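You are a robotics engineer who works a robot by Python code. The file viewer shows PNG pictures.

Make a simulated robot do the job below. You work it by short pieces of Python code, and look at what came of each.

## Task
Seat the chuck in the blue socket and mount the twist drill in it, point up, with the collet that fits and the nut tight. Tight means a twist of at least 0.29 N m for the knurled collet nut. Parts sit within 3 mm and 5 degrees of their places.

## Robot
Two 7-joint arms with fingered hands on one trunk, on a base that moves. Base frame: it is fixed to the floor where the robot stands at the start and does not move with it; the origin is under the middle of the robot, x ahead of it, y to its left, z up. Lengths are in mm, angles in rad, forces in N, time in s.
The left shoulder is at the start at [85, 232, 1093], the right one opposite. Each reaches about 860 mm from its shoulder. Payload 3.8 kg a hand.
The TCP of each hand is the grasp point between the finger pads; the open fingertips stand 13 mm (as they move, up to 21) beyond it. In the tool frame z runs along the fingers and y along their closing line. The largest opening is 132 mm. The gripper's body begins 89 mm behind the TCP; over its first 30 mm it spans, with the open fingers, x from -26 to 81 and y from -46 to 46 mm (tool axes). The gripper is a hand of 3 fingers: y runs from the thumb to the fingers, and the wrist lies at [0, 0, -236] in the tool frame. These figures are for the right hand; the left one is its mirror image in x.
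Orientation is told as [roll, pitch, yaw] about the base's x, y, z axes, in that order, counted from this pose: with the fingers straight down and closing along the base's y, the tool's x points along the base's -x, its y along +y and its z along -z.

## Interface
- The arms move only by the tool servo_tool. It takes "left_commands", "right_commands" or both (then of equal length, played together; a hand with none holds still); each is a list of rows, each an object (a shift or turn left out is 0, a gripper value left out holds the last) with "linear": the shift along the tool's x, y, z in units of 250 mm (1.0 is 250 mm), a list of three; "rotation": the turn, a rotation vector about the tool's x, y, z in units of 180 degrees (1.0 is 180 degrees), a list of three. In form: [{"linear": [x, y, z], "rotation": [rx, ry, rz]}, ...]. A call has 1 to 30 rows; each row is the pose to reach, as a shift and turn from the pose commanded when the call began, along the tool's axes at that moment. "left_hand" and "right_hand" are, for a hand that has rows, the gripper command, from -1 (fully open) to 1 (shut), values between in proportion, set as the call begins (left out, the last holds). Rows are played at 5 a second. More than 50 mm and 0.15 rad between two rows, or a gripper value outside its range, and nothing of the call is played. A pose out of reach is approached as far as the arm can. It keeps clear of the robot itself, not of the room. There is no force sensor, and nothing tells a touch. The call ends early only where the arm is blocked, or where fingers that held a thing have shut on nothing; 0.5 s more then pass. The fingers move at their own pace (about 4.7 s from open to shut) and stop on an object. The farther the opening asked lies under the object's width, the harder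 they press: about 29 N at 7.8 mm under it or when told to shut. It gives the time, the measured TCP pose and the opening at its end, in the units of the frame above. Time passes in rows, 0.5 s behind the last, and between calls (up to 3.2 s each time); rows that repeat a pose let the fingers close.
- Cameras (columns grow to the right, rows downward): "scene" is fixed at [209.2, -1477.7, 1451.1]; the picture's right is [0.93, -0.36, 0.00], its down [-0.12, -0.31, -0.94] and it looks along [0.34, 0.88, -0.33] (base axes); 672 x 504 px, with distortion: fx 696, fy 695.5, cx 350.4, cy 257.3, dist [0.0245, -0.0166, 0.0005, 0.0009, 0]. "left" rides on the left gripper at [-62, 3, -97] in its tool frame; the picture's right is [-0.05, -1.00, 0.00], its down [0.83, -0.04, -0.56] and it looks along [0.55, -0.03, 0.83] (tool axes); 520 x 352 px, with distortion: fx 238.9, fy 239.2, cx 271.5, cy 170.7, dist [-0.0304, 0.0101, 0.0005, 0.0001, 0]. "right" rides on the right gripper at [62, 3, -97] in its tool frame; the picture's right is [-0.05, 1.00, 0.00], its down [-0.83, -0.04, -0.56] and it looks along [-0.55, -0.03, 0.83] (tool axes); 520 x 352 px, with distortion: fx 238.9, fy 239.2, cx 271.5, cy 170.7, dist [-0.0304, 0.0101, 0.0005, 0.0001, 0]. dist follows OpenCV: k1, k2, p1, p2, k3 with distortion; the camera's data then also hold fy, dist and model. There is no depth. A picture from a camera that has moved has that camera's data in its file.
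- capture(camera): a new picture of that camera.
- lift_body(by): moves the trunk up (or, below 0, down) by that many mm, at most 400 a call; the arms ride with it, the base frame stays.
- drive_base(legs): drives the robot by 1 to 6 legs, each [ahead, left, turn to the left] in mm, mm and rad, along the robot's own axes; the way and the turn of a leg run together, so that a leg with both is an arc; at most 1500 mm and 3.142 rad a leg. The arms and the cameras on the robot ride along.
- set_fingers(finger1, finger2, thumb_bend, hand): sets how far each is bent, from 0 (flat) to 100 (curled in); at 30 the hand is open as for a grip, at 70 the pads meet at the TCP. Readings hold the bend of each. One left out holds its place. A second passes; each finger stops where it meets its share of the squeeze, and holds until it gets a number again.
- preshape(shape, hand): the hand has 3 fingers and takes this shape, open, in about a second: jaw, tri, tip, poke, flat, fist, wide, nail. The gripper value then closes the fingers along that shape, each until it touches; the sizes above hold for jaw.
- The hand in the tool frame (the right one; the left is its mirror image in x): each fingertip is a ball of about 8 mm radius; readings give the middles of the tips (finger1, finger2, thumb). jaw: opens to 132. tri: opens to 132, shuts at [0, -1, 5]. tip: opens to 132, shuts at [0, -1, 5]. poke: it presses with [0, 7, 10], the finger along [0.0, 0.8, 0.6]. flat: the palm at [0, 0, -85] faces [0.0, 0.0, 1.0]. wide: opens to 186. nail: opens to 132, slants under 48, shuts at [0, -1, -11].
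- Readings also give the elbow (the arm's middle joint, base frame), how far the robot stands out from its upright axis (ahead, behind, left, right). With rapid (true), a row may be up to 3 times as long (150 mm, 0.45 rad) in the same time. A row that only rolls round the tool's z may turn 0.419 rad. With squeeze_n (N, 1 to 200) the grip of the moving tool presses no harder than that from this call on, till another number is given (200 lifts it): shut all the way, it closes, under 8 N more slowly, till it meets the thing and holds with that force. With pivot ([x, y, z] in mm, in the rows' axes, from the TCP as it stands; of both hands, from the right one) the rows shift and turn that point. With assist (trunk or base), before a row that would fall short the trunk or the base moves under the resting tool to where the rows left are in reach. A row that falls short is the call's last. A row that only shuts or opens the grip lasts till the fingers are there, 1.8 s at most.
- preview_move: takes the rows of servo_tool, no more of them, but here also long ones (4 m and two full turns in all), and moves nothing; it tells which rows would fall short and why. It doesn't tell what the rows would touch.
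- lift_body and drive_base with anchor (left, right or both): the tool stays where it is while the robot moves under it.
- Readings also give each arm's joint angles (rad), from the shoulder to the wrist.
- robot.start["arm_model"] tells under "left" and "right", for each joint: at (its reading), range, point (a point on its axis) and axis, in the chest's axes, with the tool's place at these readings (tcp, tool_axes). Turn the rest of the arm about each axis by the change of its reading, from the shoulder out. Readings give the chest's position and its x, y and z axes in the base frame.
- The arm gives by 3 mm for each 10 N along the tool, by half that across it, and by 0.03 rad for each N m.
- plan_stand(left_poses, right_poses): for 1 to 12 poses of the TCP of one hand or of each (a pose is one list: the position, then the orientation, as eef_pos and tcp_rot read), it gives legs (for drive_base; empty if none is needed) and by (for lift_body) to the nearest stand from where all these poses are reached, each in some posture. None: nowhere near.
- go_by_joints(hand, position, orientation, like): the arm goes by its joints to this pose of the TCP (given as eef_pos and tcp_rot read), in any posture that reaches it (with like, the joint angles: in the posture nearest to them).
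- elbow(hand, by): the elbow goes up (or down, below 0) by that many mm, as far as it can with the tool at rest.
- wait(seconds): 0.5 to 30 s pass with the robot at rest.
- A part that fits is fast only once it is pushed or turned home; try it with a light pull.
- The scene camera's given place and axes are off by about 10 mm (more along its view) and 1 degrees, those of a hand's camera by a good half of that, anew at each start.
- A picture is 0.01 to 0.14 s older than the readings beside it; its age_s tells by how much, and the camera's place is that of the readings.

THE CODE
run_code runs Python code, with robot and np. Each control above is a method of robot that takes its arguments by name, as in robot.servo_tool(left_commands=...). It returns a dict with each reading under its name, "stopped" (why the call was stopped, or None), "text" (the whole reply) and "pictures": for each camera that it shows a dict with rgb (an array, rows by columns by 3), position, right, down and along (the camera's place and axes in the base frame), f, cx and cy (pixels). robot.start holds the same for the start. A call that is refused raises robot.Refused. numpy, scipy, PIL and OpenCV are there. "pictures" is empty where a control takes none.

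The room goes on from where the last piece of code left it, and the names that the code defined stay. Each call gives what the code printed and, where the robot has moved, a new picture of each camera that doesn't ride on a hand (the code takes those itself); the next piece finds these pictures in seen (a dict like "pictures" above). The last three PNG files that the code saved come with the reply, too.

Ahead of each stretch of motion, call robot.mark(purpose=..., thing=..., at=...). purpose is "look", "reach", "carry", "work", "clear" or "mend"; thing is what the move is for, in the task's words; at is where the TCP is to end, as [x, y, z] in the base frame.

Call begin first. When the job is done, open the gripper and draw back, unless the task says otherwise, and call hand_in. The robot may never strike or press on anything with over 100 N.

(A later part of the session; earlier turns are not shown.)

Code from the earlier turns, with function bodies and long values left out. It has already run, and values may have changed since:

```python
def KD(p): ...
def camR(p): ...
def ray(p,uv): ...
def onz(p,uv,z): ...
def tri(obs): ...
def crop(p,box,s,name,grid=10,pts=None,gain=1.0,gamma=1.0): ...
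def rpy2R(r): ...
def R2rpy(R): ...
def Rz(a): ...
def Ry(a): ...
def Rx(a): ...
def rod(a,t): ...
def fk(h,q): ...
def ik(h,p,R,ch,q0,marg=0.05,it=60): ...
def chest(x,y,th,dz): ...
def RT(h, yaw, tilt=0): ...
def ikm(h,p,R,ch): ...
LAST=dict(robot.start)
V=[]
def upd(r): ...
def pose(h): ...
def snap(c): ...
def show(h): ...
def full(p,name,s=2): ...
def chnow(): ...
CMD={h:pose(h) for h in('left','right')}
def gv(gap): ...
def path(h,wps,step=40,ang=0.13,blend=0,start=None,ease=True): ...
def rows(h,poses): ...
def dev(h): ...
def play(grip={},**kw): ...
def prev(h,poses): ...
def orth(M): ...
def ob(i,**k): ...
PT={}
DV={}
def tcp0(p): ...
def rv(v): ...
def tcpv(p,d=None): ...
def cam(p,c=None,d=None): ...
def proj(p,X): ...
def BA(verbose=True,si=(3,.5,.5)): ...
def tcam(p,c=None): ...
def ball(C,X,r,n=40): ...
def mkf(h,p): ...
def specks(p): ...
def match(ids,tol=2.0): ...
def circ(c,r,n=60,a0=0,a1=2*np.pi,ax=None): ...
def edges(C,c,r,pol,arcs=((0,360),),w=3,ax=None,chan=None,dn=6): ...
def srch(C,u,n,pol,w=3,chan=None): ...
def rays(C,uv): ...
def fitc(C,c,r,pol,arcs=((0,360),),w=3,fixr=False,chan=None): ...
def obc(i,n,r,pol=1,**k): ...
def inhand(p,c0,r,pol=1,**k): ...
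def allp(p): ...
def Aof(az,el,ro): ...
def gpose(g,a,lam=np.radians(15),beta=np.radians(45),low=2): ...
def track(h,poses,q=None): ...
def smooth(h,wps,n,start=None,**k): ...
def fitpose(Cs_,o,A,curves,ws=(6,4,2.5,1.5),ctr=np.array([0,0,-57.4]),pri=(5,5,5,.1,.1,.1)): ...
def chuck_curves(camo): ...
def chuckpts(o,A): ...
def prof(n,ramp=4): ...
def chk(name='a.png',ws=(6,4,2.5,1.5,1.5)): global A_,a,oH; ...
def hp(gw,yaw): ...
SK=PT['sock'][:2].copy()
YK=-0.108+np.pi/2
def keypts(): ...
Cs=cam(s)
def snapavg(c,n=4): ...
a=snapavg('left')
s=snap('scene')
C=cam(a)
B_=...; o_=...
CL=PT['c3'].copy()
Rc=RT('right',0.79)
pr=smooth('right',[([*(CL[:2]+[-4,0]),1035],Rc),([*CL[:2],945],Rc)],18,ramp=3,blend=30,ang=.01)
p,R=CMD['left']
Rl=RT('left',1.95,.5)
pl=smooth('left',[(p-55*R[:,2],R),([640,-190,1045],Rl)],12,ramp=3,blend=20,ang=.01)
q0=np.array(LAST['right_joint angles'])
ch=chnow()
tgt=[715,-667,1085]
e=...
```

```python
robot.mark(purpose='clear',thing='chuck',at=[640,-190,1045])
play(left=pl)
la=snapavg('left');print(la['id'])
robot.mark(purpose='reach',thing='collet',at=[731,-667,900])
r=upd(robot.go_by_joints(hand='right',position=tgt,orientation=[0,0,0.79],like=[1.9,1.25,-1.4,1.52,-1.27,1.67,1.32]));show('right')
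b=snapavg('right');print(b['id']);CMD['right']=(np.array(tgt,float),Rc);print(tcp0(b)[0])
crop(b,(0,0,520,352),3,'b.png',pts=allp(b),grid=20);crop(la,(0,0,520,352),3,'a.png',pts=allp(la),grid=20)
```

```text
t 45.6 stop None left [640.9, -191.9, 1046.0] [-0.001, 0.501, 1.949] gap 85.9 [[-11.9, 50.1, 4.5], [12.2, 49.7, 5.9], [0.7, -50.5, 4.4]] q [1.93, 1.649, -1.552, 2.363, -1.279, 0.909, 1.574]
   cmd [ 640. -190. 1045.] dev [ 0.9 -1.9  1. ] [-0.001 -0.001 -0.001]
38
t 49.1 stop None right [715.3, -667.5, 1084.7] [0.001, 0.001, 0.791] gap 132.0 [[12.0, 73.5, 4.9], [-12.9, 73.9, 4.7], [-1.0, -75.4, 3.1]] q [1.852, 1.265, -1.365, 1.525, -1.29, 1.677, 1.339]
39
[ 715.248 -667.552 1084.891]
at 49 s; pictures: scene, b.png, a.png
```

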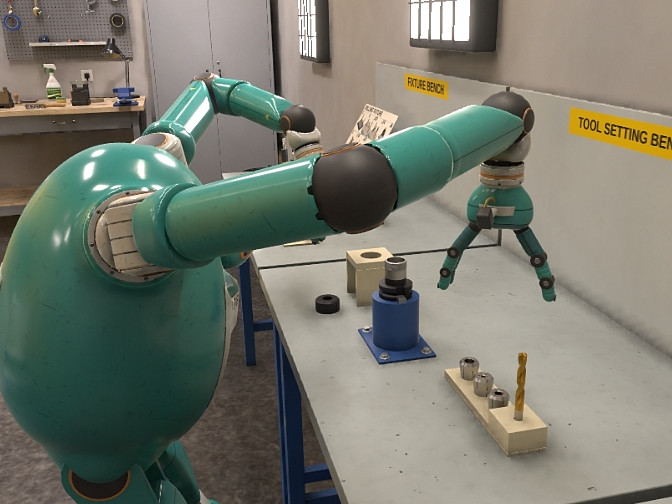

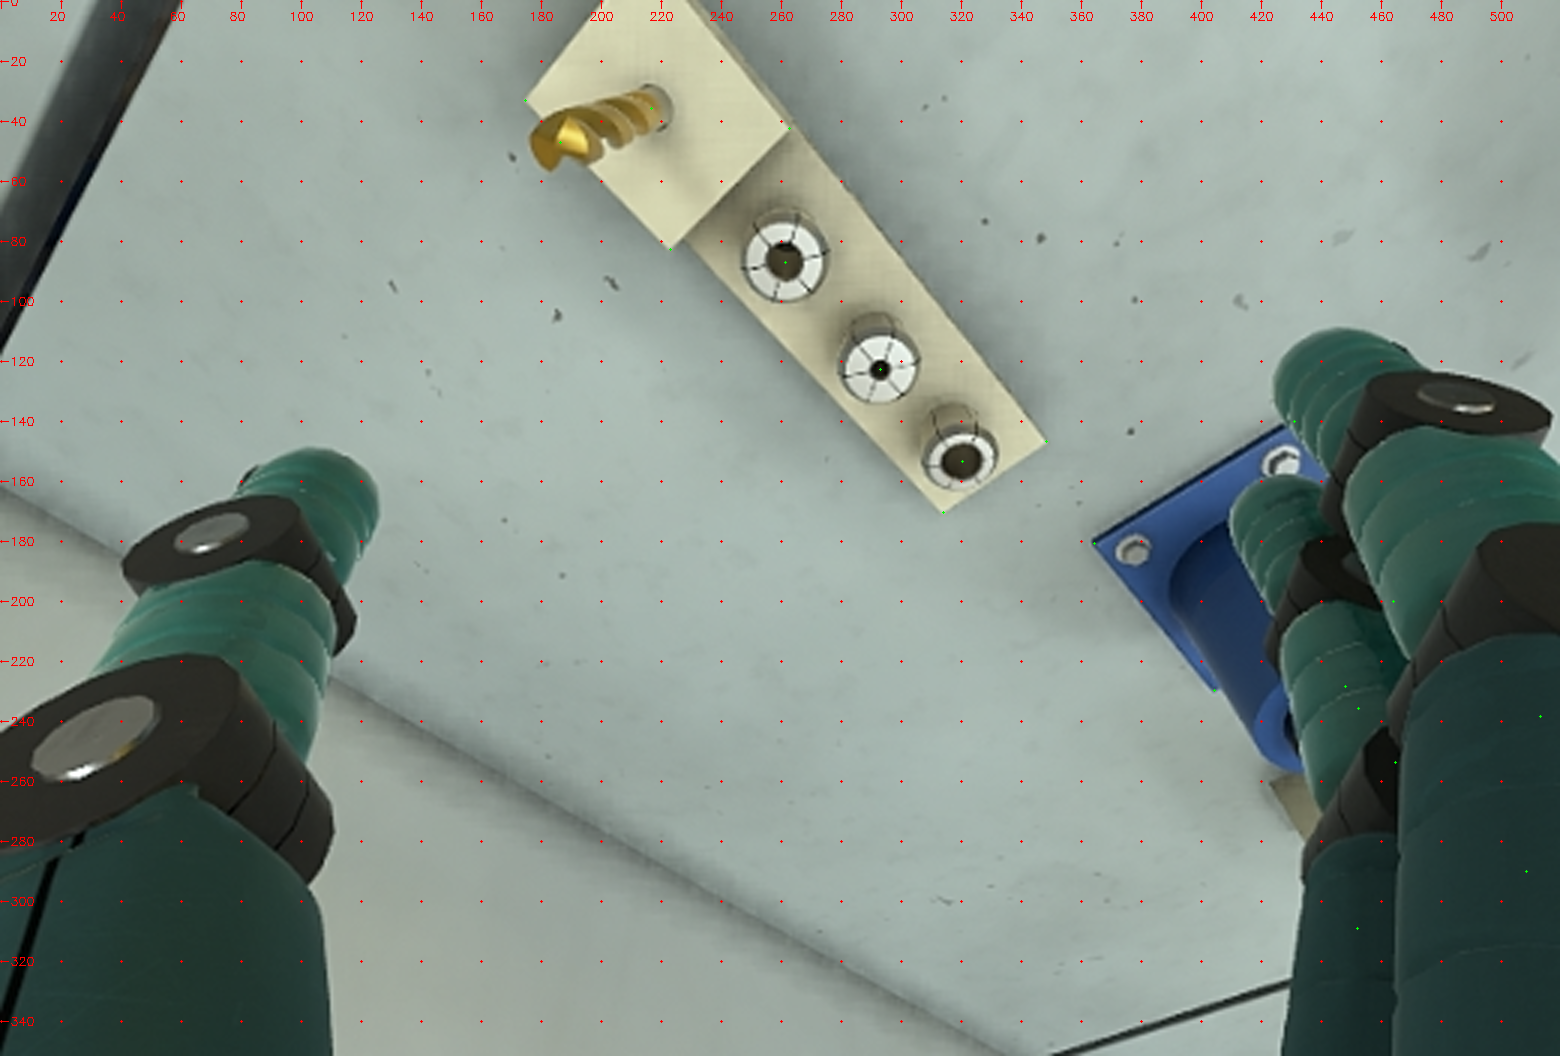

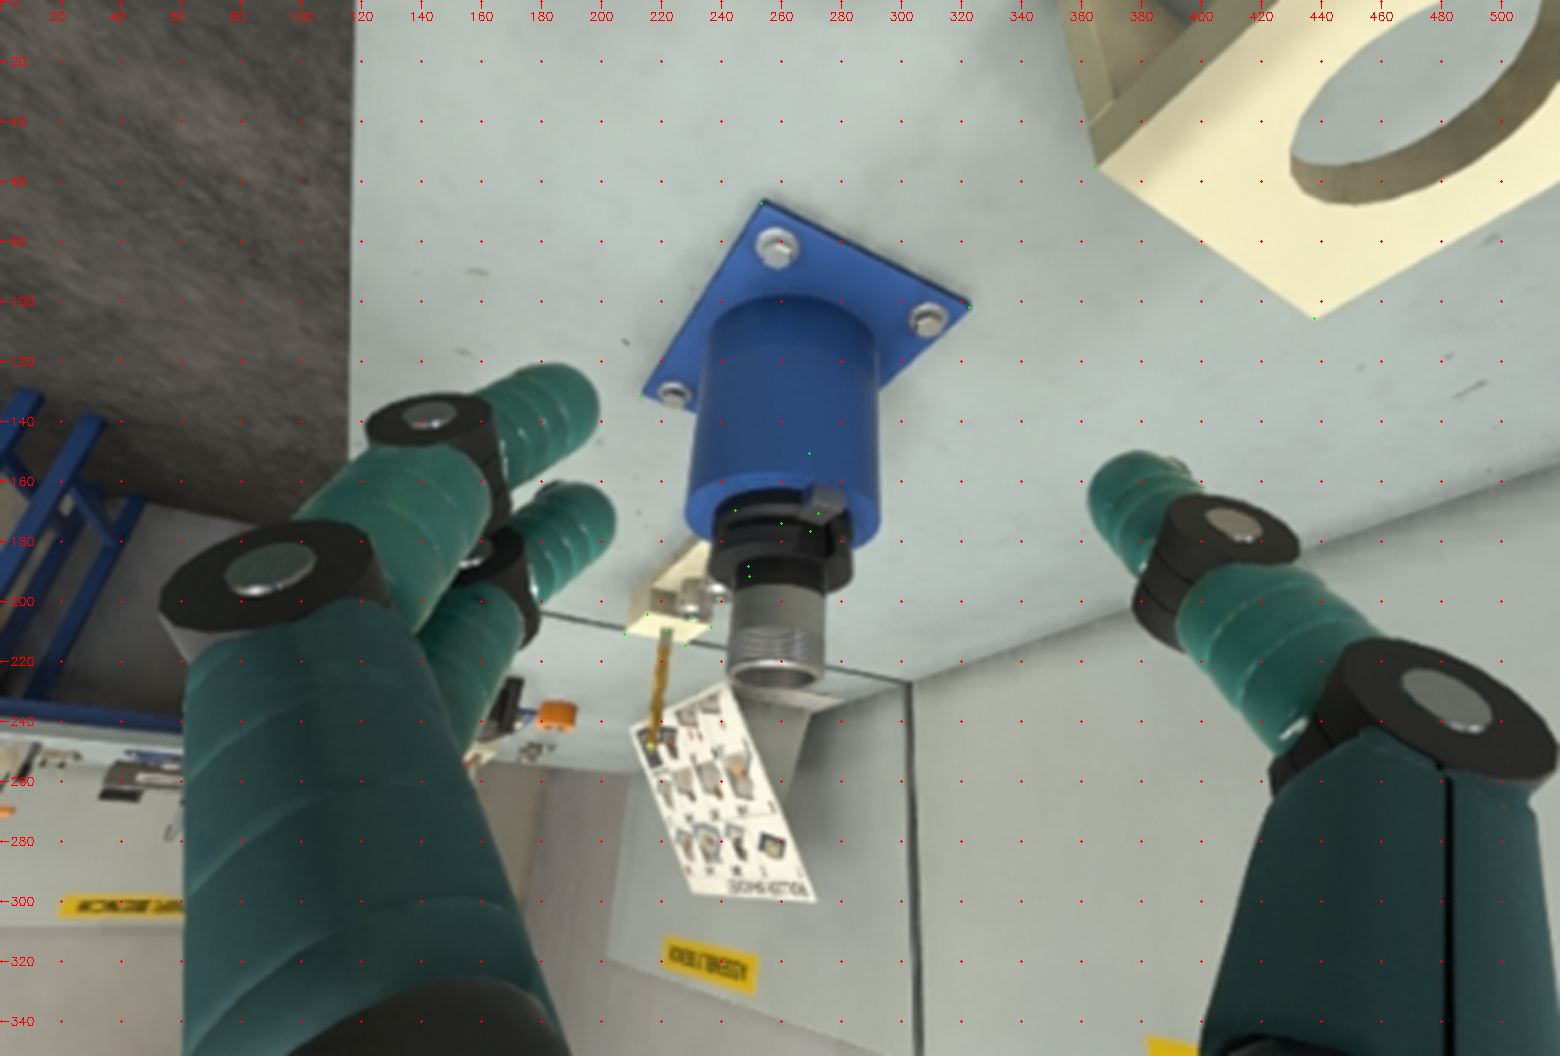

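```python
ob(38,stA=(365.3,55.7),stC=(437.8,105.8),plB=(254.2,67),plD=(323,101.7),plA=(214,131.3))
ob(39,blkC=(174.9,33),blkB=(263,42),blkD=(223,82.3),rkA=(348.3,146.5),rkB=(313.8,170.3),plC=(364.4,180.3))
for n,r_ in(('c1',8.6),('c2',3.3),('c3',6.2)):obc(39,n,r_,w=2)
BA(False);match([38,39,26,36]);BA()
for n,r_ in(('c1',8.6),('c2',3.3),('c3',6.2)):obc(39,n,r_,w=2)
crop(b,(165,15,285,110),10,'b.png',pts=np.vstack([proj(cam(b),circ(PT['c3']-[0,0,5],16.5)),proj(cam(b),circ(PT['drillb'],6,20))]))
s=snapavg('scene');Cs=cam(s)
crop(s,(455,345,540,425),13,'a.png',pts=np.vstack([proj(Cs,circ(PT['c2']-[0,0,5],16.5,30)),proj(Cs,circ(PT['c2'],13.5,30)),proj(Cs,circ(PT['drillb']+[0,0,8],6,20))]))
```

```text
39 c1 [ 742.93 -556.47  904.68] r 8.99 e 0.13 60
39 c2 [ 737.22 -611.37  904.68] r 4.18 e 0.11 60
39 c3 [ 730.95 -666.53  904.68] r 6.92 e 0.13 59
scene [-13.8   4.8  -3.7 -11.8  14.7  -9.9  -0.8   0.   -0. ] sd [2.8 3.2 2.4 1.5 1.8 1.3 2.7 0.5 0.5]
left [-2.2  6.3 -3.6 -0.3 -0.9  3.2 -1.5  0.  -0.1] sd [0.5 0.4 0.5 1.9 1.5 1.3 1.8 0.3 0.4]
right [-8.   1.  11.3 -2.9  2.2 -0.6  1.1 -0.5  0. ] sd [0.5 0.4 0.5 2.  1.6 1.5 1.9 0.4 0.4]
bench 859.5375722468929
scene [-13.3   4.4  -3.1 -11.5  15.  -10.6  -0.    0.    0. ] sd [2.5 3.  2.1 1.2 1.6 1.1 2.6 0.5 0.5]
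left [-2.2  6.4 -3.5  0.1 -1.   3.2 -1.6  0.  -0.2] sd [0.4 0.3 0.5 1.8 1.2 1.  1.5 0.3 0.4]
right [-8.   1.  11.3 -3.6  2.5 -0.6  1.2 -0.5 -0.1] sd [0.5 0.4 0.5 1.7 1.4 1.3 1.8 0.3 0.4]
0 scene 31 med 0.19 [] []
2 right 34 med 0.21 [-0.3  0.3  0.3  0.6  0.1  0.1] []
3 left 28 med 0.17 [-0.3 -0.1  0.2 -0.4 -0.2  0.1] []
4 right 38 med 0.19 [ 0.2  0.2 -0.4 -0.8  0.6 -0.1] []
5 left 35 med 0.17 [-0.1 -0.3  0.1  0.6 -0.2 -0.7] []
6 right 35 med 0.15 [ 0.4 -0.   0.7  0.8 -0.4 -0.5] []
8 left 9 med 0.17 [-0.2 -0.4 -0.6 -0.6 -0.1 -0.7] []
10 left 2 med 0.13 [ 0.6 -0.  -0.4  0.6 -1.2  0.8] []
12 left 11 med 0.2 [ 0.1  0.2 -0.2 -0.4  0.  -0.2] []
26 left 22 med 0.31 [ 0.1  0.2  0.2 -0.8  0.2  0.8] []
36 left 22 med 0.3 [ 0.1 -0.4 -0.1 -0.3  0.3  0.3] [('_s63', 1.2)]
38 left 10 med 0.17 [-0.7  0.1  0.4 -0.4 -0.8 -0.4] []
39 right 34 med 0.13 [ 0.2  0.2 -0.2 -0.1 -0.4 -0. ] []
{'sock': [693.3, -365.0, 959.7], 'nut': [628.4, -156.3, 885.2], 'chuck': [739.2, -128.4, 1029.9], 'key1': [689.8, -397.1, 969.1], 'key2': [697.0, -332.9, 969.1], 'plA': [631.3, -433.2, 864.2], 'plB': [647.6, -284.9, 864.2], 'plC': [738.9, -444.9, 864.2], 'stA': [689.8, -168.3, 960.0], 'stB': [699.4, -78.8, 960.0], 'stC': [778.8, -177.8, 960.0], 'c1': [742.8, -556.4, 904.8], 'c2': [737.1, -611.3, 904.8], 'c3': [731.0, -666.3, 904.8], 'blkA': [690.7, -757.8, 899.2], 'blkB': [697.8, -693.4, 899.2], 'drillb': [724.2, -731.5, 899.2], 'blkC': [750.3, -764.0, 899.2], 'blkD': [756.8, -699.7, 899.2], 'rkA': [717.0, -519.2, 874.9], 'tip': [723.1, -731.3, 1003.1], 'rkB': [776.1, -525.3, 874.9], 'plD': [754.7, -296.7, 864.2]}
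bench 859.5712184092586
39 c1 [ 743.1  -556.33  904.79] r 8.99 e 0.13 60
39 c2 [ 737.38 -611.19  904.79] r 4.18 e 0.12 60
39 c3 [ 731.1  -666.29  904.79] r 6.92 e 0.12 59
at 49 s; pictures: b.png, a.png
```

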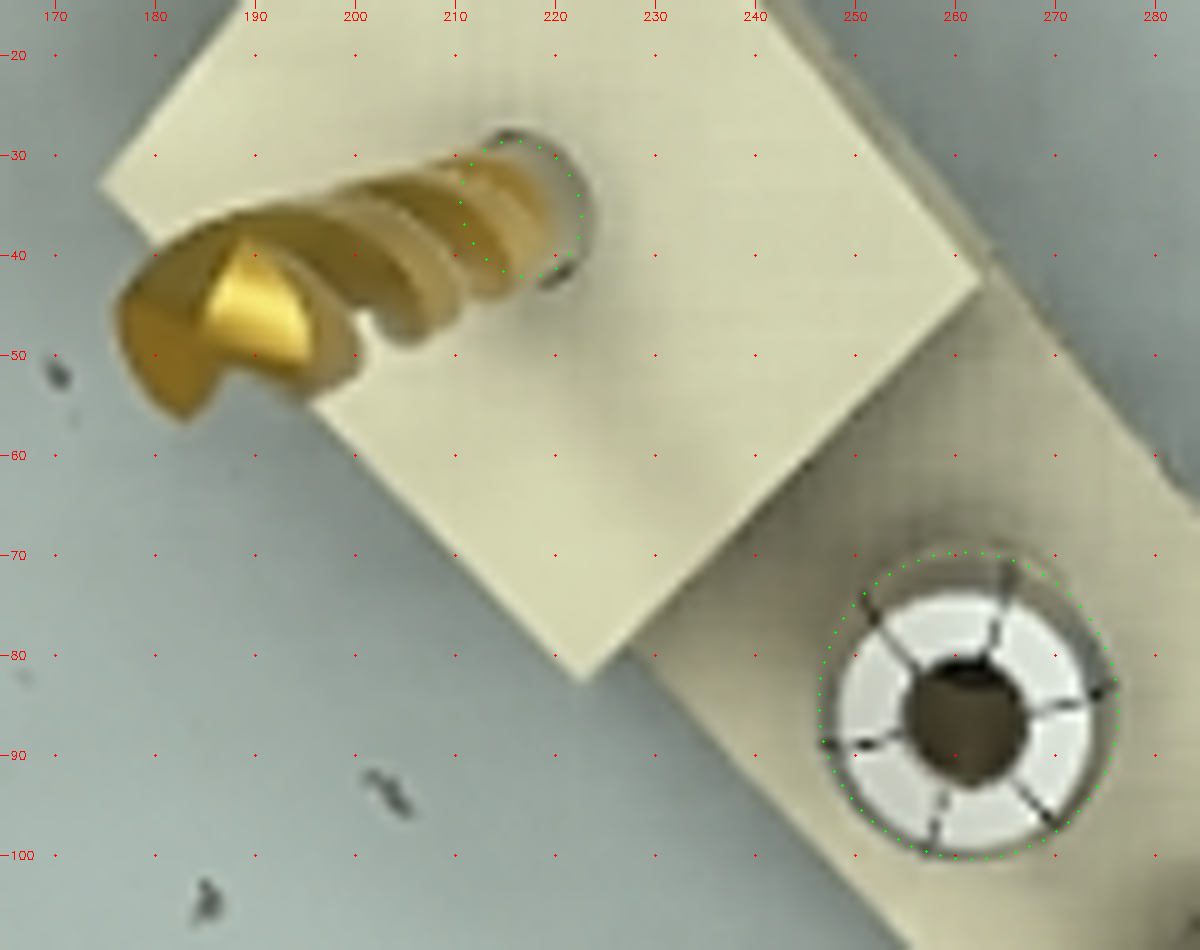

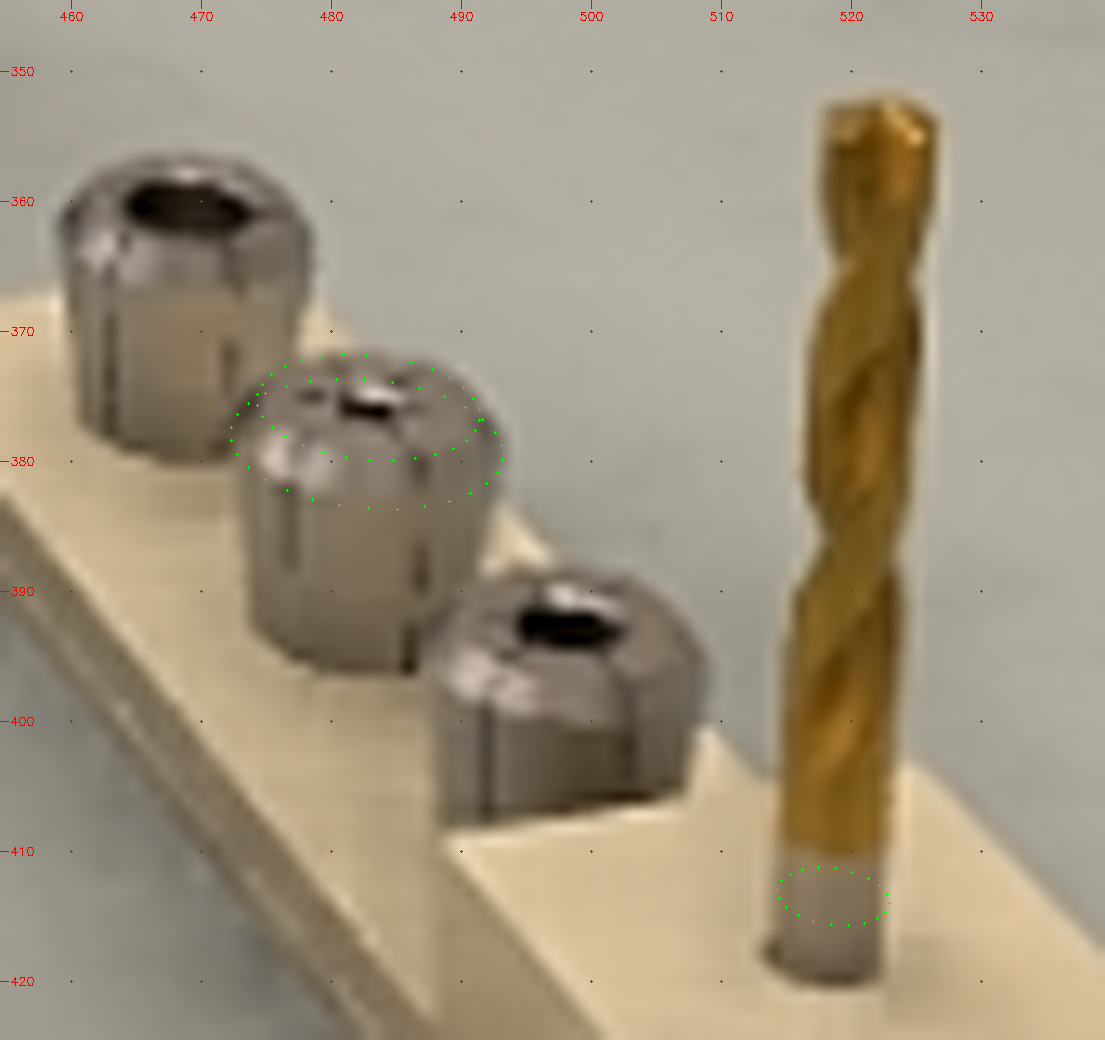

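```python
CL=PT['c3'].copy();Rc=RT('right',0.87);pc=np.array([*CL[:2],900.7])-1.6*Rc[:,1]
CMD['right']=(CMD['right'][0]+[.4,-.3,-.2],CMD['right'][1])
play(right=smooth('right',[(pc+[0,0,125],Rc),(pc+[0,0,26],Rc)],15,ramp=3,blend=25,ang=.01),grip={'right':gv(40)})
b=snapavg('right');print(b['id'],tcp0(b)[0])
crop(b,(100,0,440,240),4,'b.png',pts=allp(b),grid=20)
print(fitc(cam(b),PT['c3'],6.9,1,w=3)[:3])
```

```text
t 52.4 stop None right [732.6, -667.7, 925.7] [0.004, 0.002, 0.87] gap 40.9 [[11.2, 27.3, 4.2], [-12.9, 28.1, 5.2], [-0.3, -30.4, 3.9]] q [1.588, 1.176, -1.424, 1.532, -1.449, 1.395, 1.269]
   cmd [ 732.252 -667.35   926.7  ] dev [ 0.348 -0.35  -1.   ] [ 0.001  0.004 -0.   ]
41 [ 732.225 -667.799  927.451]
(array([ 731.506, -665.511,  904.793]), np.float64(6.958164152858969), np.float64(0.27995530934686563))
at 52 s; pictures: scene, b.png
```

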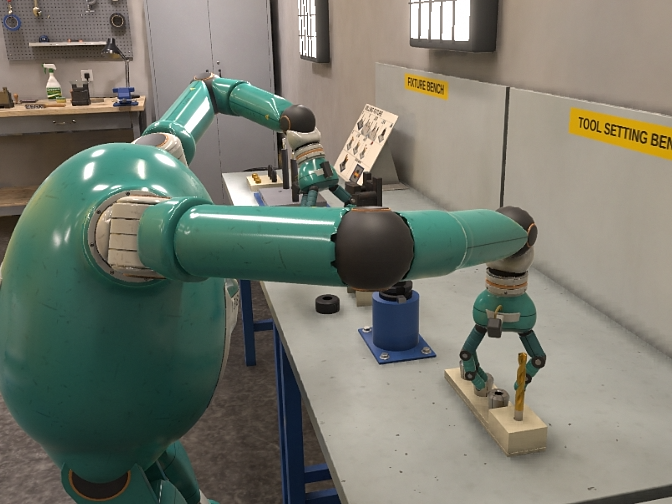

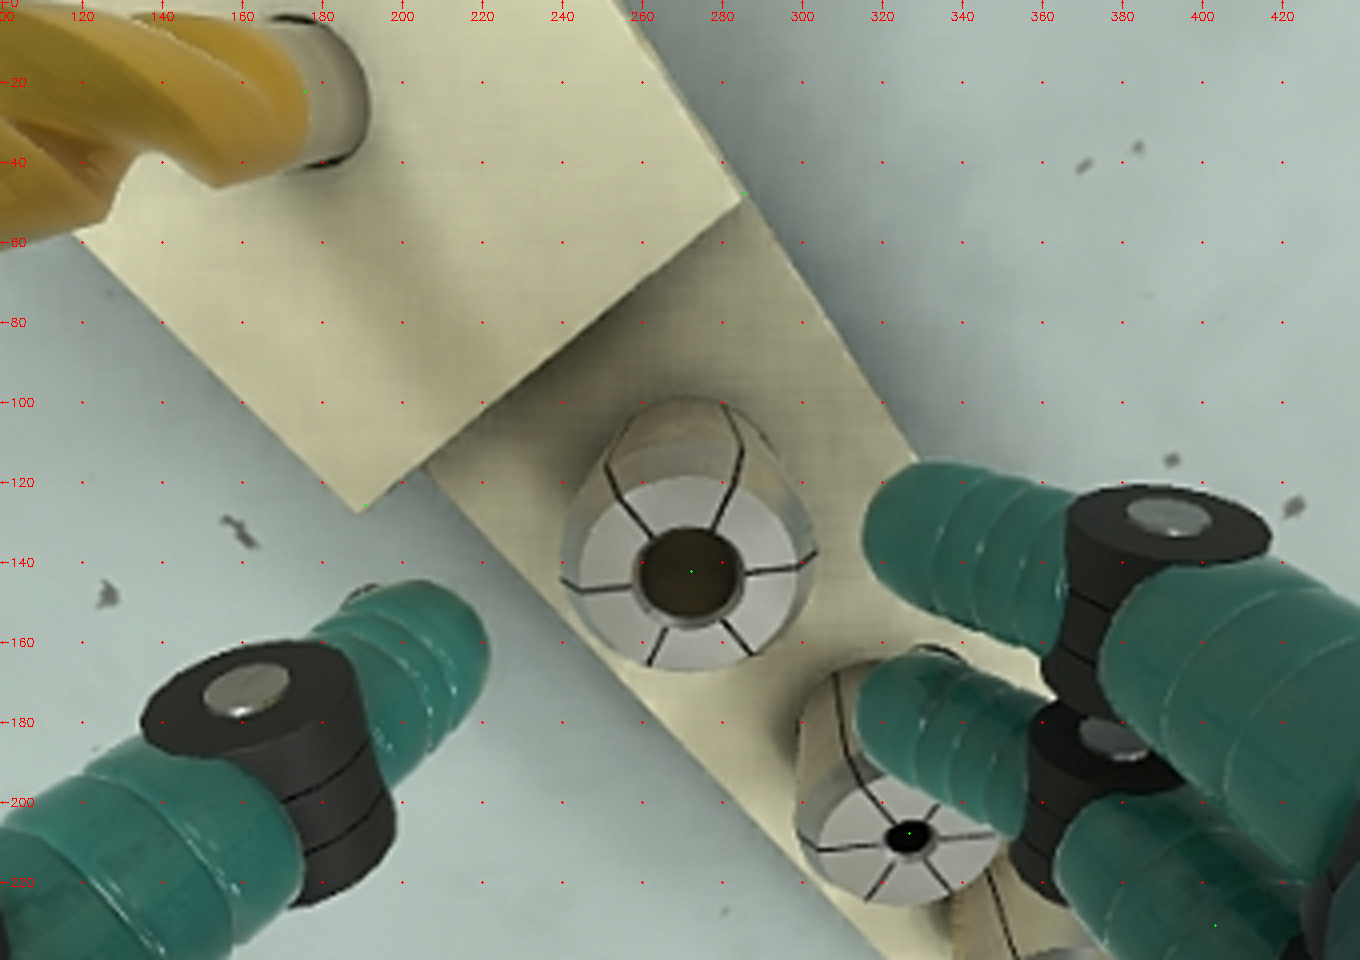

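```python
ob(41,blkB=(284.7,49.5),blkD=(189,128),c3=(271.7,143.8),c2=(326.6,209.2))
BA(False);match([41]);BA(False);print(tcpv(b)[0],PT['c3'])
CMD['right']=(tcpv(b)[0],CMD['right'][1]);pc=np.array([*PT['c3'][:2],900.7])-Rc@[-.3,1.3,0]
play(right=smooth('right',[(pc,Rc)],4,ramp=2))
play(right=[CMD['right']]*2,grip={'right':1},squeeze_n=12)
b=snapavg('right');print(b['id'],tcp0(b)[0],LAST['right_bend'])
crop(b,(150,60,400,260),5,'b.png',grid=20)
```

```text
scene [-13.    4.7  -3.  -11.4  15.2 -10.4   0.    0.    0. ] sd [2.5 2.9 2.1 1.2 1.6 1.1 2.6 0.5 0.5]
left [-2.2  6.4 -3.5  0.2 -1.3  3.4 -1.7  0.  -0.2] sd [0.4 0.3 0.5 1.7 1.2 1.  1.5 0.3 0.4]
right [-8.   1.1 11.5 -3.5  2.3 -0.5  1.2 -0.5 -0.1] sd [0.5 0.4 0.5 1.6 1.4 1.3 1.7 0.3 0.4]
bench 859.7824167525896
scene [-12.8   4.7  -2.8 -11.3  15.3 -10.4  -0.3   0.    0. ] sd [2.4 2.9 2.1 1.2 1.5 1.1 2.6 0.5 0.5]
left [-2.2  6.4 -3.5  0.5 -1.4  3.5 -1.7  0.  -0.2] sd [0.4 0.3 0.5 1.7 1.2 1.  1.5 0.3 0.4]
right [-8.1  1.2 11.6 -3.   2.4 -0.2  0.8 -0.4 -0.1] sd [0.5 0.4 0.5 1.5 1.3 1.2 1.7 0.3 0.4]
bench 859.8781732751748
[ 731.997 -667.853  926.71 ] [ 731.172 -666.188  905.051]
t 53.6 stop None right [731.7, -666.4, 899.0] [0.004, 0.0, 0.868] gap 40.9 [[11.2, 27.3, 4.2], [-12.9, 28.1, 5.2], [-0.3, -30.4, 3.9]] q [1.571, 1.161, -1.466, 1.525, -1.463, 1.335, 1.274]
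   cmd [ 731.972 -667.256  900.7  ] dev [-0.272  0.856 -1.7  ] [ 0.003  0.003 -0.002]
t 55.2 stop None right [732.4, -666.9, 900.4] [0.004, 0.0, 0.868] gap 24.5 [[11.8, 20.6, 4.4], [-11.7, 19.3, 4.7], [-0.5, -21.1, 4.7]] q [1.569, 1.161, -1.466, 1.527, -1.464, 1.335, 1.274]
   cmd [ 731.972 -667.256  900.7  ] dev [ 0.428  0.356 -0.3  ] [ 0.003  0.003 -0.002]
42 [ 732.218 -666.209  900.61 ] [63.0, 64.0, 62.0]
at 55 s; pictures: scene, b.png
```

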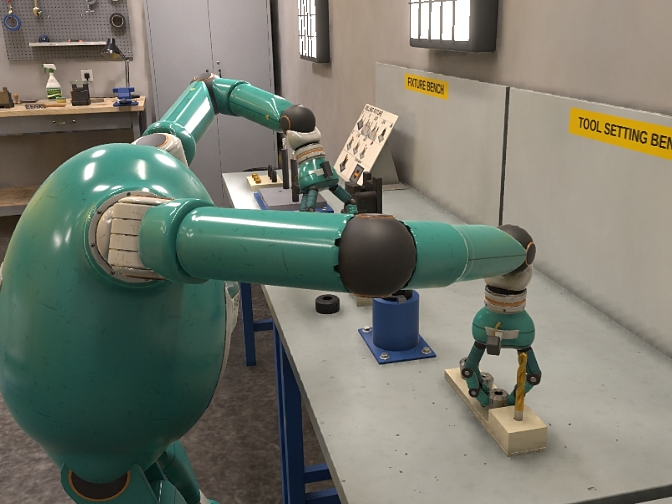

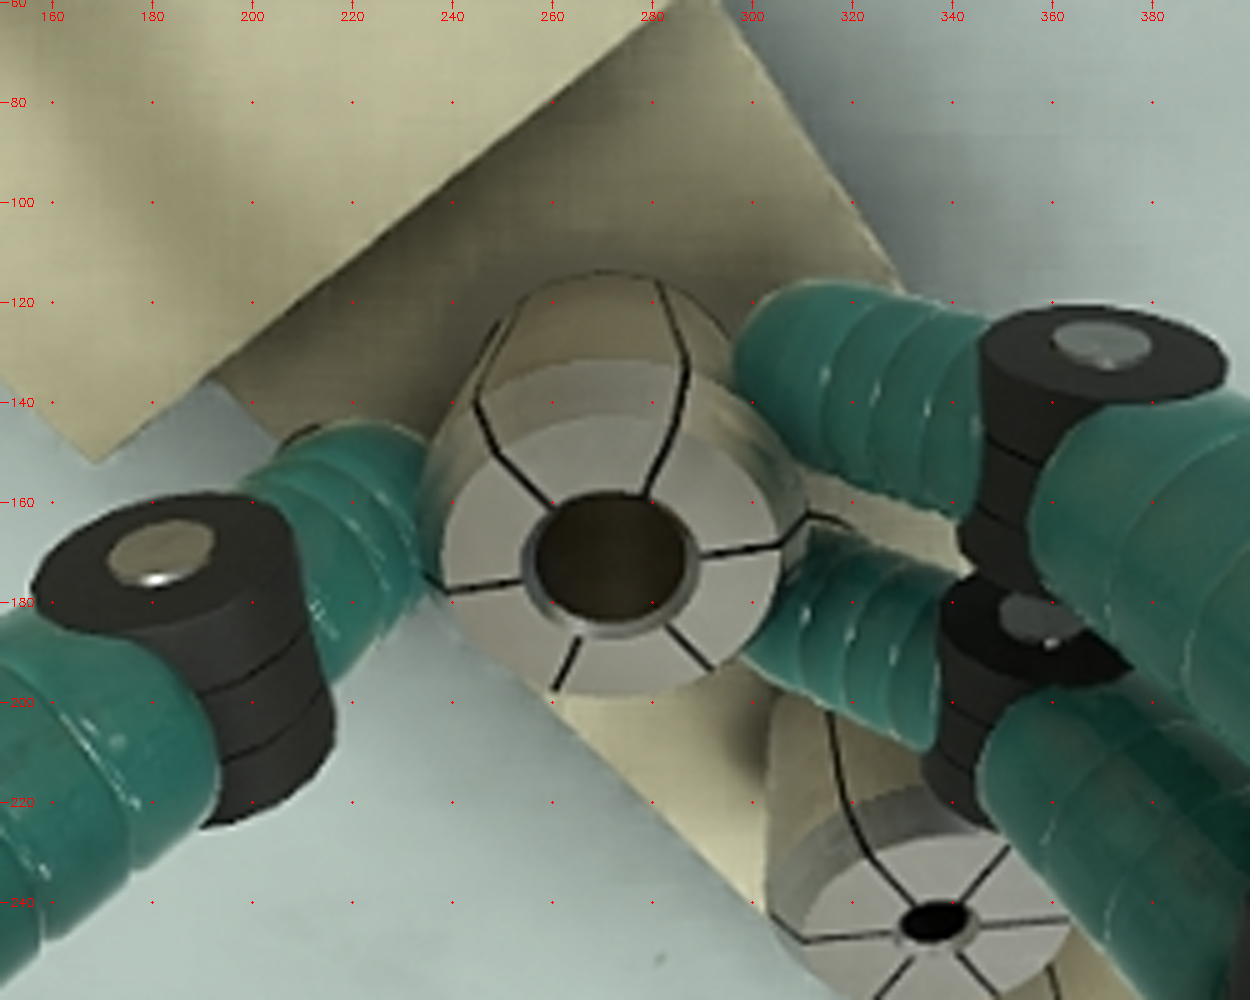

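```python
def col_in(p,c0=(0,1.3,-4.3)):
    c,r,e,E=fitc(tcam(p),c0,14,0,w=3);c2,r2,e2,E=fitc(tcam(p),c0,7.2,0,w=2,arcs=((-60,60),),fixr=True);print('collet in hand',c.round(2),round(r,2),round(e,2));return c
col_in(b)
robot.mark(purpose='carry',thing='collet',at=[694,-366,1042])
play(right=smooth('right',[(pc+[0,0,50],Rc)],6,ramp=3))
b=snapavg('right');cH=col_in(b);print(b['id'],LAST['right_bend'])
crop(b,(150,60,400,260),5,'b.png',grid=20)
s=snap('scene');crop(s,(450,290,550,420),8,'a.png')
```

```text
collet in hand [-0.98  1.57 -4.3 ] 13.91 0.07
t 56.8 stop None right [731.4, -666.6, 949.8] [0.004, 0.0, 0.87] gap 24.5 [[11.8, 20.6, 4.4], [-11.7, 19.3, 4.7], [-0.5, -21.1, 4.7]] q [1.641, 1.197, -1.429, 1.541, -1.417, 1.429, 1.269]
   cmd [ 731.972 -667.256  950.7  ] dev [-0.572  0.656 -0.9  ] [ 0.003  0.003 -0.   ]
collet in hand [-1.05  1.81 -4.3 ] 13.94 0.07
43 [63.0, 64.0, 62.0]
at 57 s; pictures: scene, b.png, a.png
```

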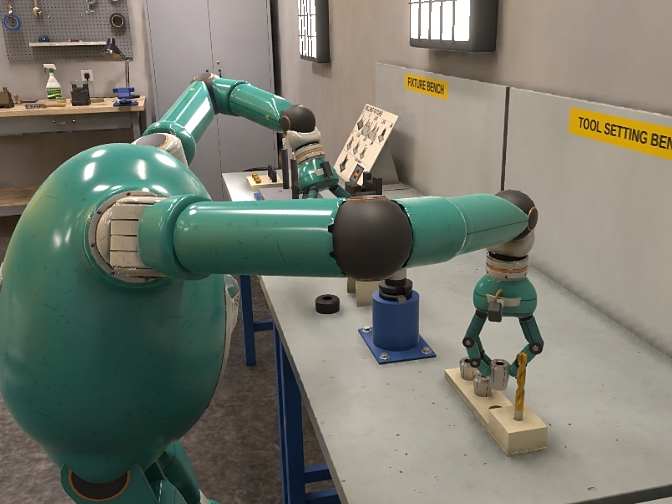

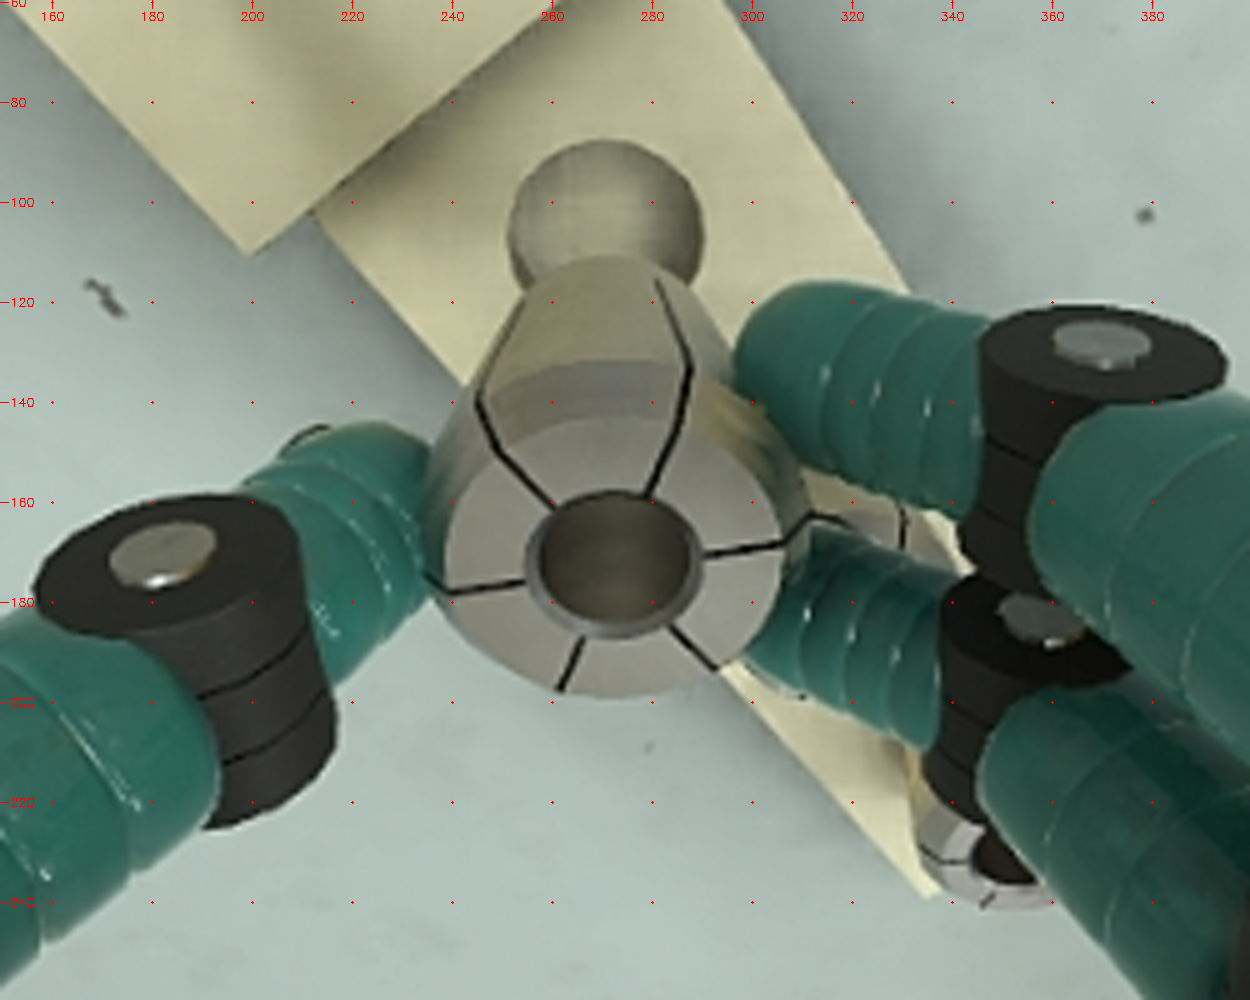

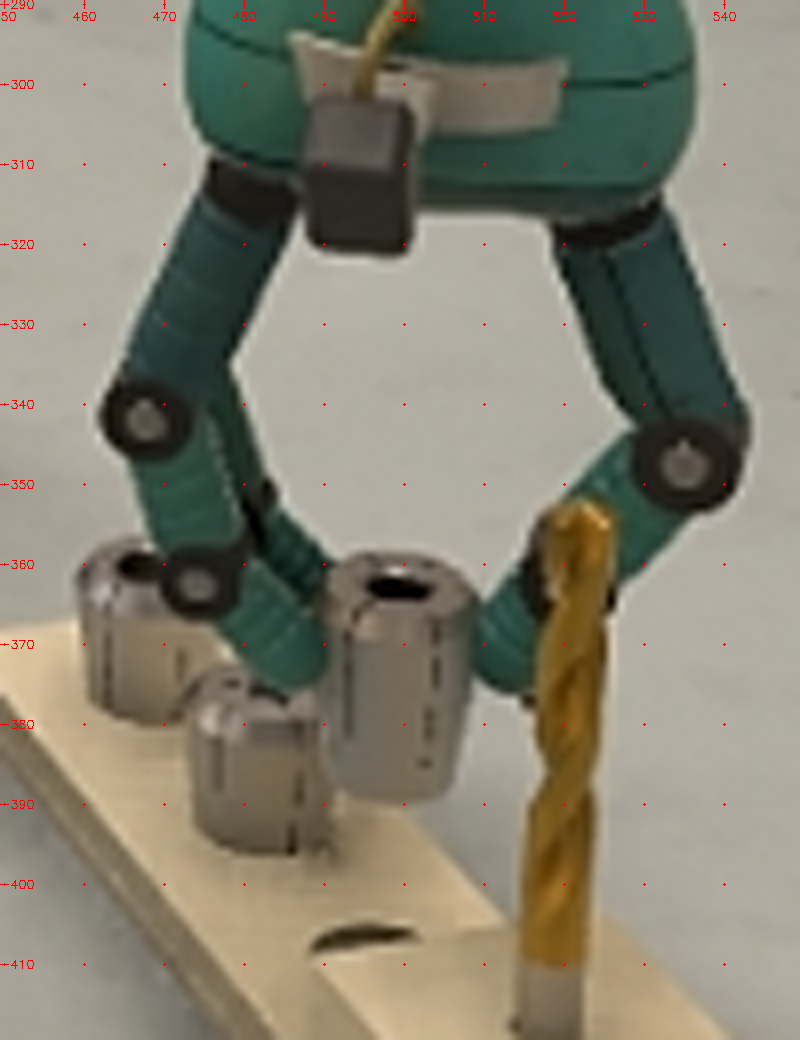

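```python
SK=PT['sock'][:2].copy();Rc2=RT('right',0.95);pk=np.array([*SK,1043])-Rc2@[-1,1.6,0]
ps=smooth('right',[(pc+[-8,70,110],Rc),([703,-450,1080],Rc2),(pk+[0,0,37],Rc2),(pk+[0,0,19],Rc2)],22,ramp=4,blend=8,ang=.01)
if prev('right',ps).startswith('every'):
    play(right=ps)
    b=snapavg('right');cH=col_in(b);t,R=tcp0(b);print(b['id'],t+R@cH)
    crop(b,(150,20,400,240),5,'b.png',grid=20,pts=np.vstack([allp(b),proj(cam(b),circ([*SK,1030.3],16.25))]))
    l=snap('left');DV[l['id']]=DV[38];l['T0']=V[38]['T0'];crop(l,(210,190,310,290),10,'a.png',pts=proj(cam(l),circ([*SK,1030.3],16.25)))
```

```text
every row is in reach
right fingertips at the last pose, as now bent (base frame): [[671.0, -364.0, 1057.0], [685.0, -345.0, 1057.0], [711.0, -378.0, 1058.0]]
t 61.6 stop None right [693.9, -365.9, 1063.4] [-0.001, -0.001, 0.952] gap 24.5 [[11.8, 20.6, 4.4], [-11.7, 19.3, 4.7], [-0.5, -21.1, 4.7]] q [1.993, 0.654, -1.346, 1.539, -1.278, 1.592, 1.817]
   cmd [ 694.048 -366.714 1062.   ] dev [-0.148  0.814  1.4  ] [ 0.    -0.001  0.002]
collet in hand [-1.    1.85 -4.3 ] 13.95 0.07
45 [ 693.159 -363.429 1068.172]
Traceback (most recent call last):
  File "code46", line 7, in <module>
    crop(b,(150,20,400,240),5,'b.png',grid=20,pts=np.vstack([allp(b),proj(cam(b),circ([*SK,1030.3],16.25))]))
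    ~~~~^^^^^^^^^^^^^^^^^^^^^^^^^^^^^^^^^^^^^^^^^^^^^^^^^^^^^^^^^^^^^^^^^^^^^^^^^^^^^^^^^^^^^^^^^^^^^^^^^^^^^
  File "code2", line 34, in crop
    cv2.circle(im,(int(round((u-x0+.5)*s)),int(round((v-y0+.5)*s))),1,(0,255,0),-1)
    ~~~~~~~~~~^^^^^^^^^^^^^^^^^^^^^^^^^^^^^^^^^^^^^^^^^^^^^^^^^^^^^^^^^^^^^^^^^^^^^
cv2.error: OpenCV(4.12.0) :-1: error: (-5:Bad argument) in function 'circle'
> Overload resolution failed:
>  - Can't parse 'center'. Sequence item with index 0 has a wrong type
>  - Can't parse 'center'. Sequence item with index 0 has a wrong type
at 62 s; pictures: scene
```

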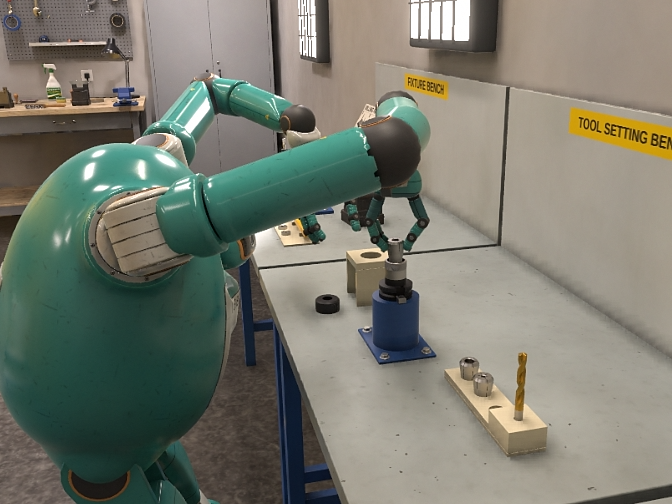

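```python
def allp(p):
    u=proj(cam(p),np.array([PT[n] for n in PT if n[0]!='_']));return u[(abs(u)<2000).all(1)]
def lsnap():
    l=snapavg('left');DV[l['id']]=DV[38];l['T0']=V[38]['T0'];return l
crop(b,(150,20,400,240),5,'b.png',grid=20,pts=np.vstack([allp(b),proj(cam(b),circ([*SK,1030.3],16.25))]))
l=lsnap();crop(l,(210,190,310,290),10,'a.png',pts=proj(cam(l),circ([*SK,1030.3],16.25)))
print(SK,fitc(cam(b),[*SK,1030.3],16.25,0,arcs=((165,305),),fixr=True)[:3],fitc(cam(b),PT['sock'],43.8,0,arcs=((165,250),(280,320)),fixr=True)[:3])
```

```text
[ 693.328 -364.97 ] (array([ 693.021, -364.622, 1032.47 ]), 16.25, np.float64(0.04287154565509077)) (array([ 693.113, -364.854,  962.474]), 43.8, np.float64(0.08876251677979852))
at 62 s; pictures: b.png, a.png
```

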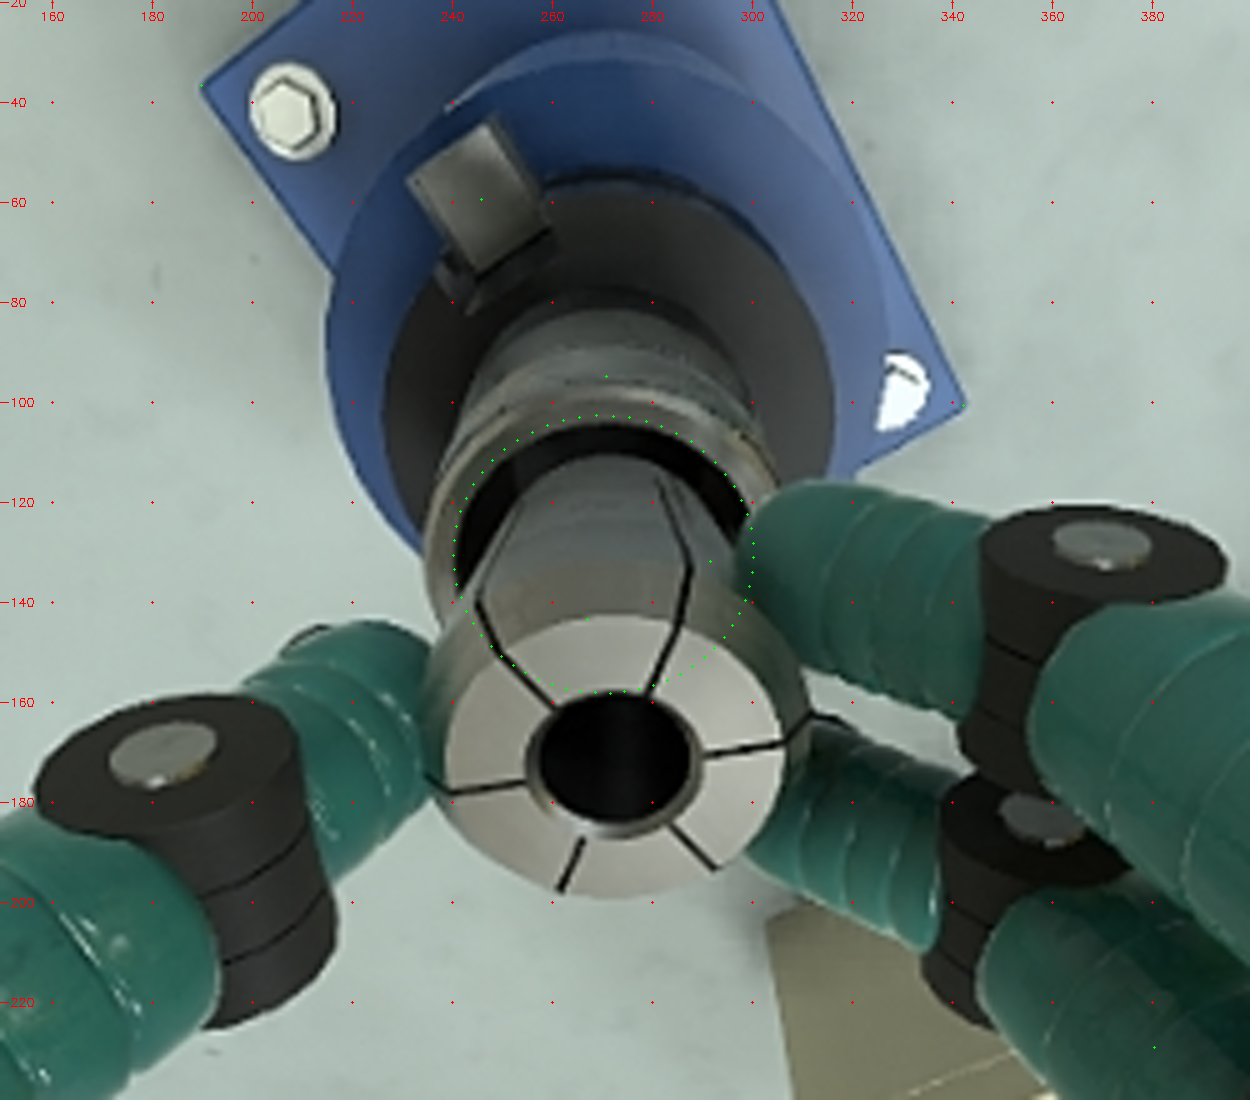

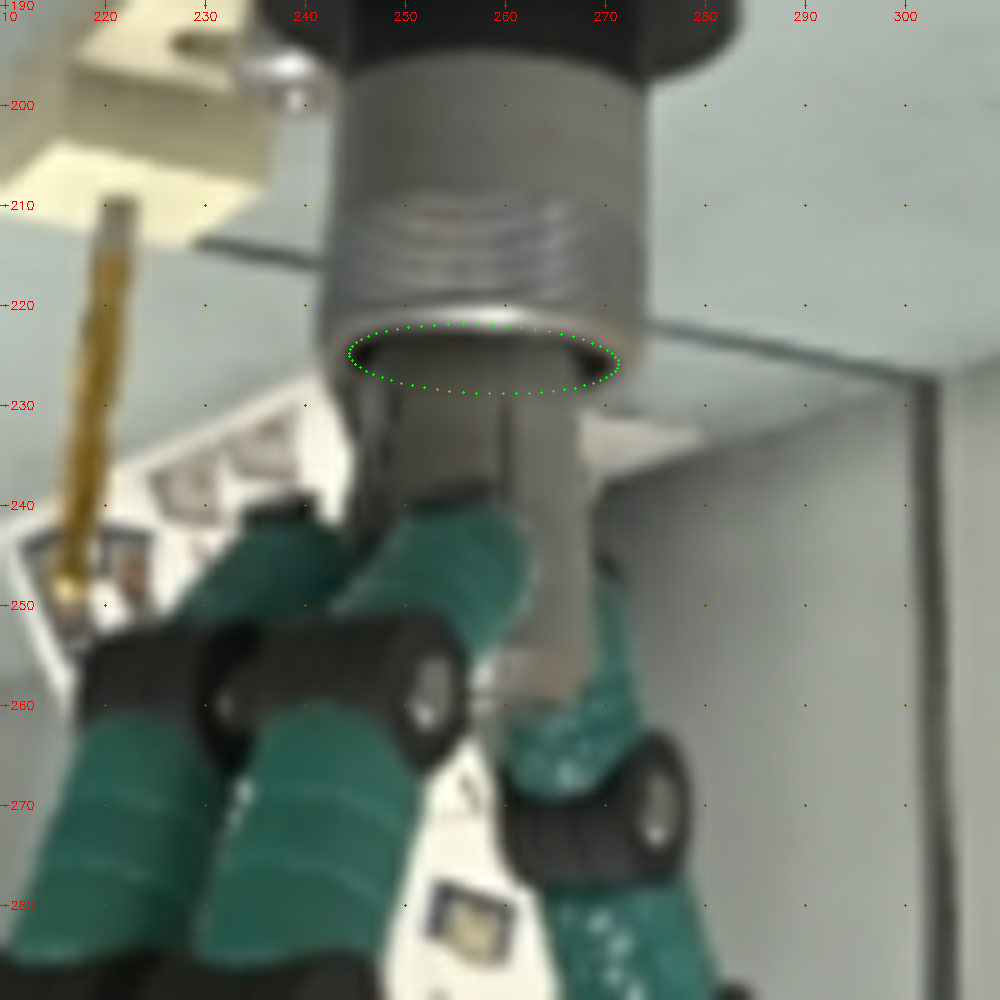

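```python
CMD['right']=(CMD['right'][0]+[.1,1.0,0],CMD['right'][1])
play(right=smooth('right',[(pk,Rc2)],4,ramp=2))
robot.mark(purpose='clear',thing='collet',at=pk.tolist())
play(right=[CMD['right']],grip={'right':gv(42)})
b=snapavg('right');print(b['id'],tcp0(b)[0])
crop(b,(150,20,400,240),5,'b.png',grid=20,pts=np.vstack([allp(b),proj(cam(b),circ([*SK,1038],14))]))
l=lsnap();crop(l,(210,190,310,290),10,'a.png',pts=proj(cam(l),circ([*SK,1038],14)))
s=snap('scene');crop(s,(365,225,430,290),14,'c.png',pts=proj(cam(s),circ([*SK,1038],14)))
```

```text
t 62.7 stop None right [693.7, -366.6, 1043.9] [-0.001, -0.002, 0.952] gap 24.5 [[11.8, 20.6, 4.4], [-11.7, 19.3, 4.7], [-0.5, -21.1, 4.7]] q [1.965, 0.653, -1.36, 1.56, -1.304, 1.562, 1.827]
   cmd [ 694.048 -366.714 1043.   ] dev [-0.348  0.114  0.9  ] [ 0.001 -0.002  0.002]
t 63.9 stop None right [693.4, -366.6, 1043.5] [-0.001, -0.001, 0.952] gap 41.3 [[12.5, 28.4, 6.7], [-12.0, 29.3, 5.1], [0.2, -29.7, 4.3]] q [1.963, 0.653, -1.361, 1.56, -1.306, 1.56, 1.826]
   cmd [ 694.048 -366.714 1043.   ] dev [-0.648  0.114  0.5  ] [ 0.    -0.001  0.002]
47 [ 693.157 -366.042 1043.883]
at 64 s; pictures: scene, b.png, a.png, c.png
```

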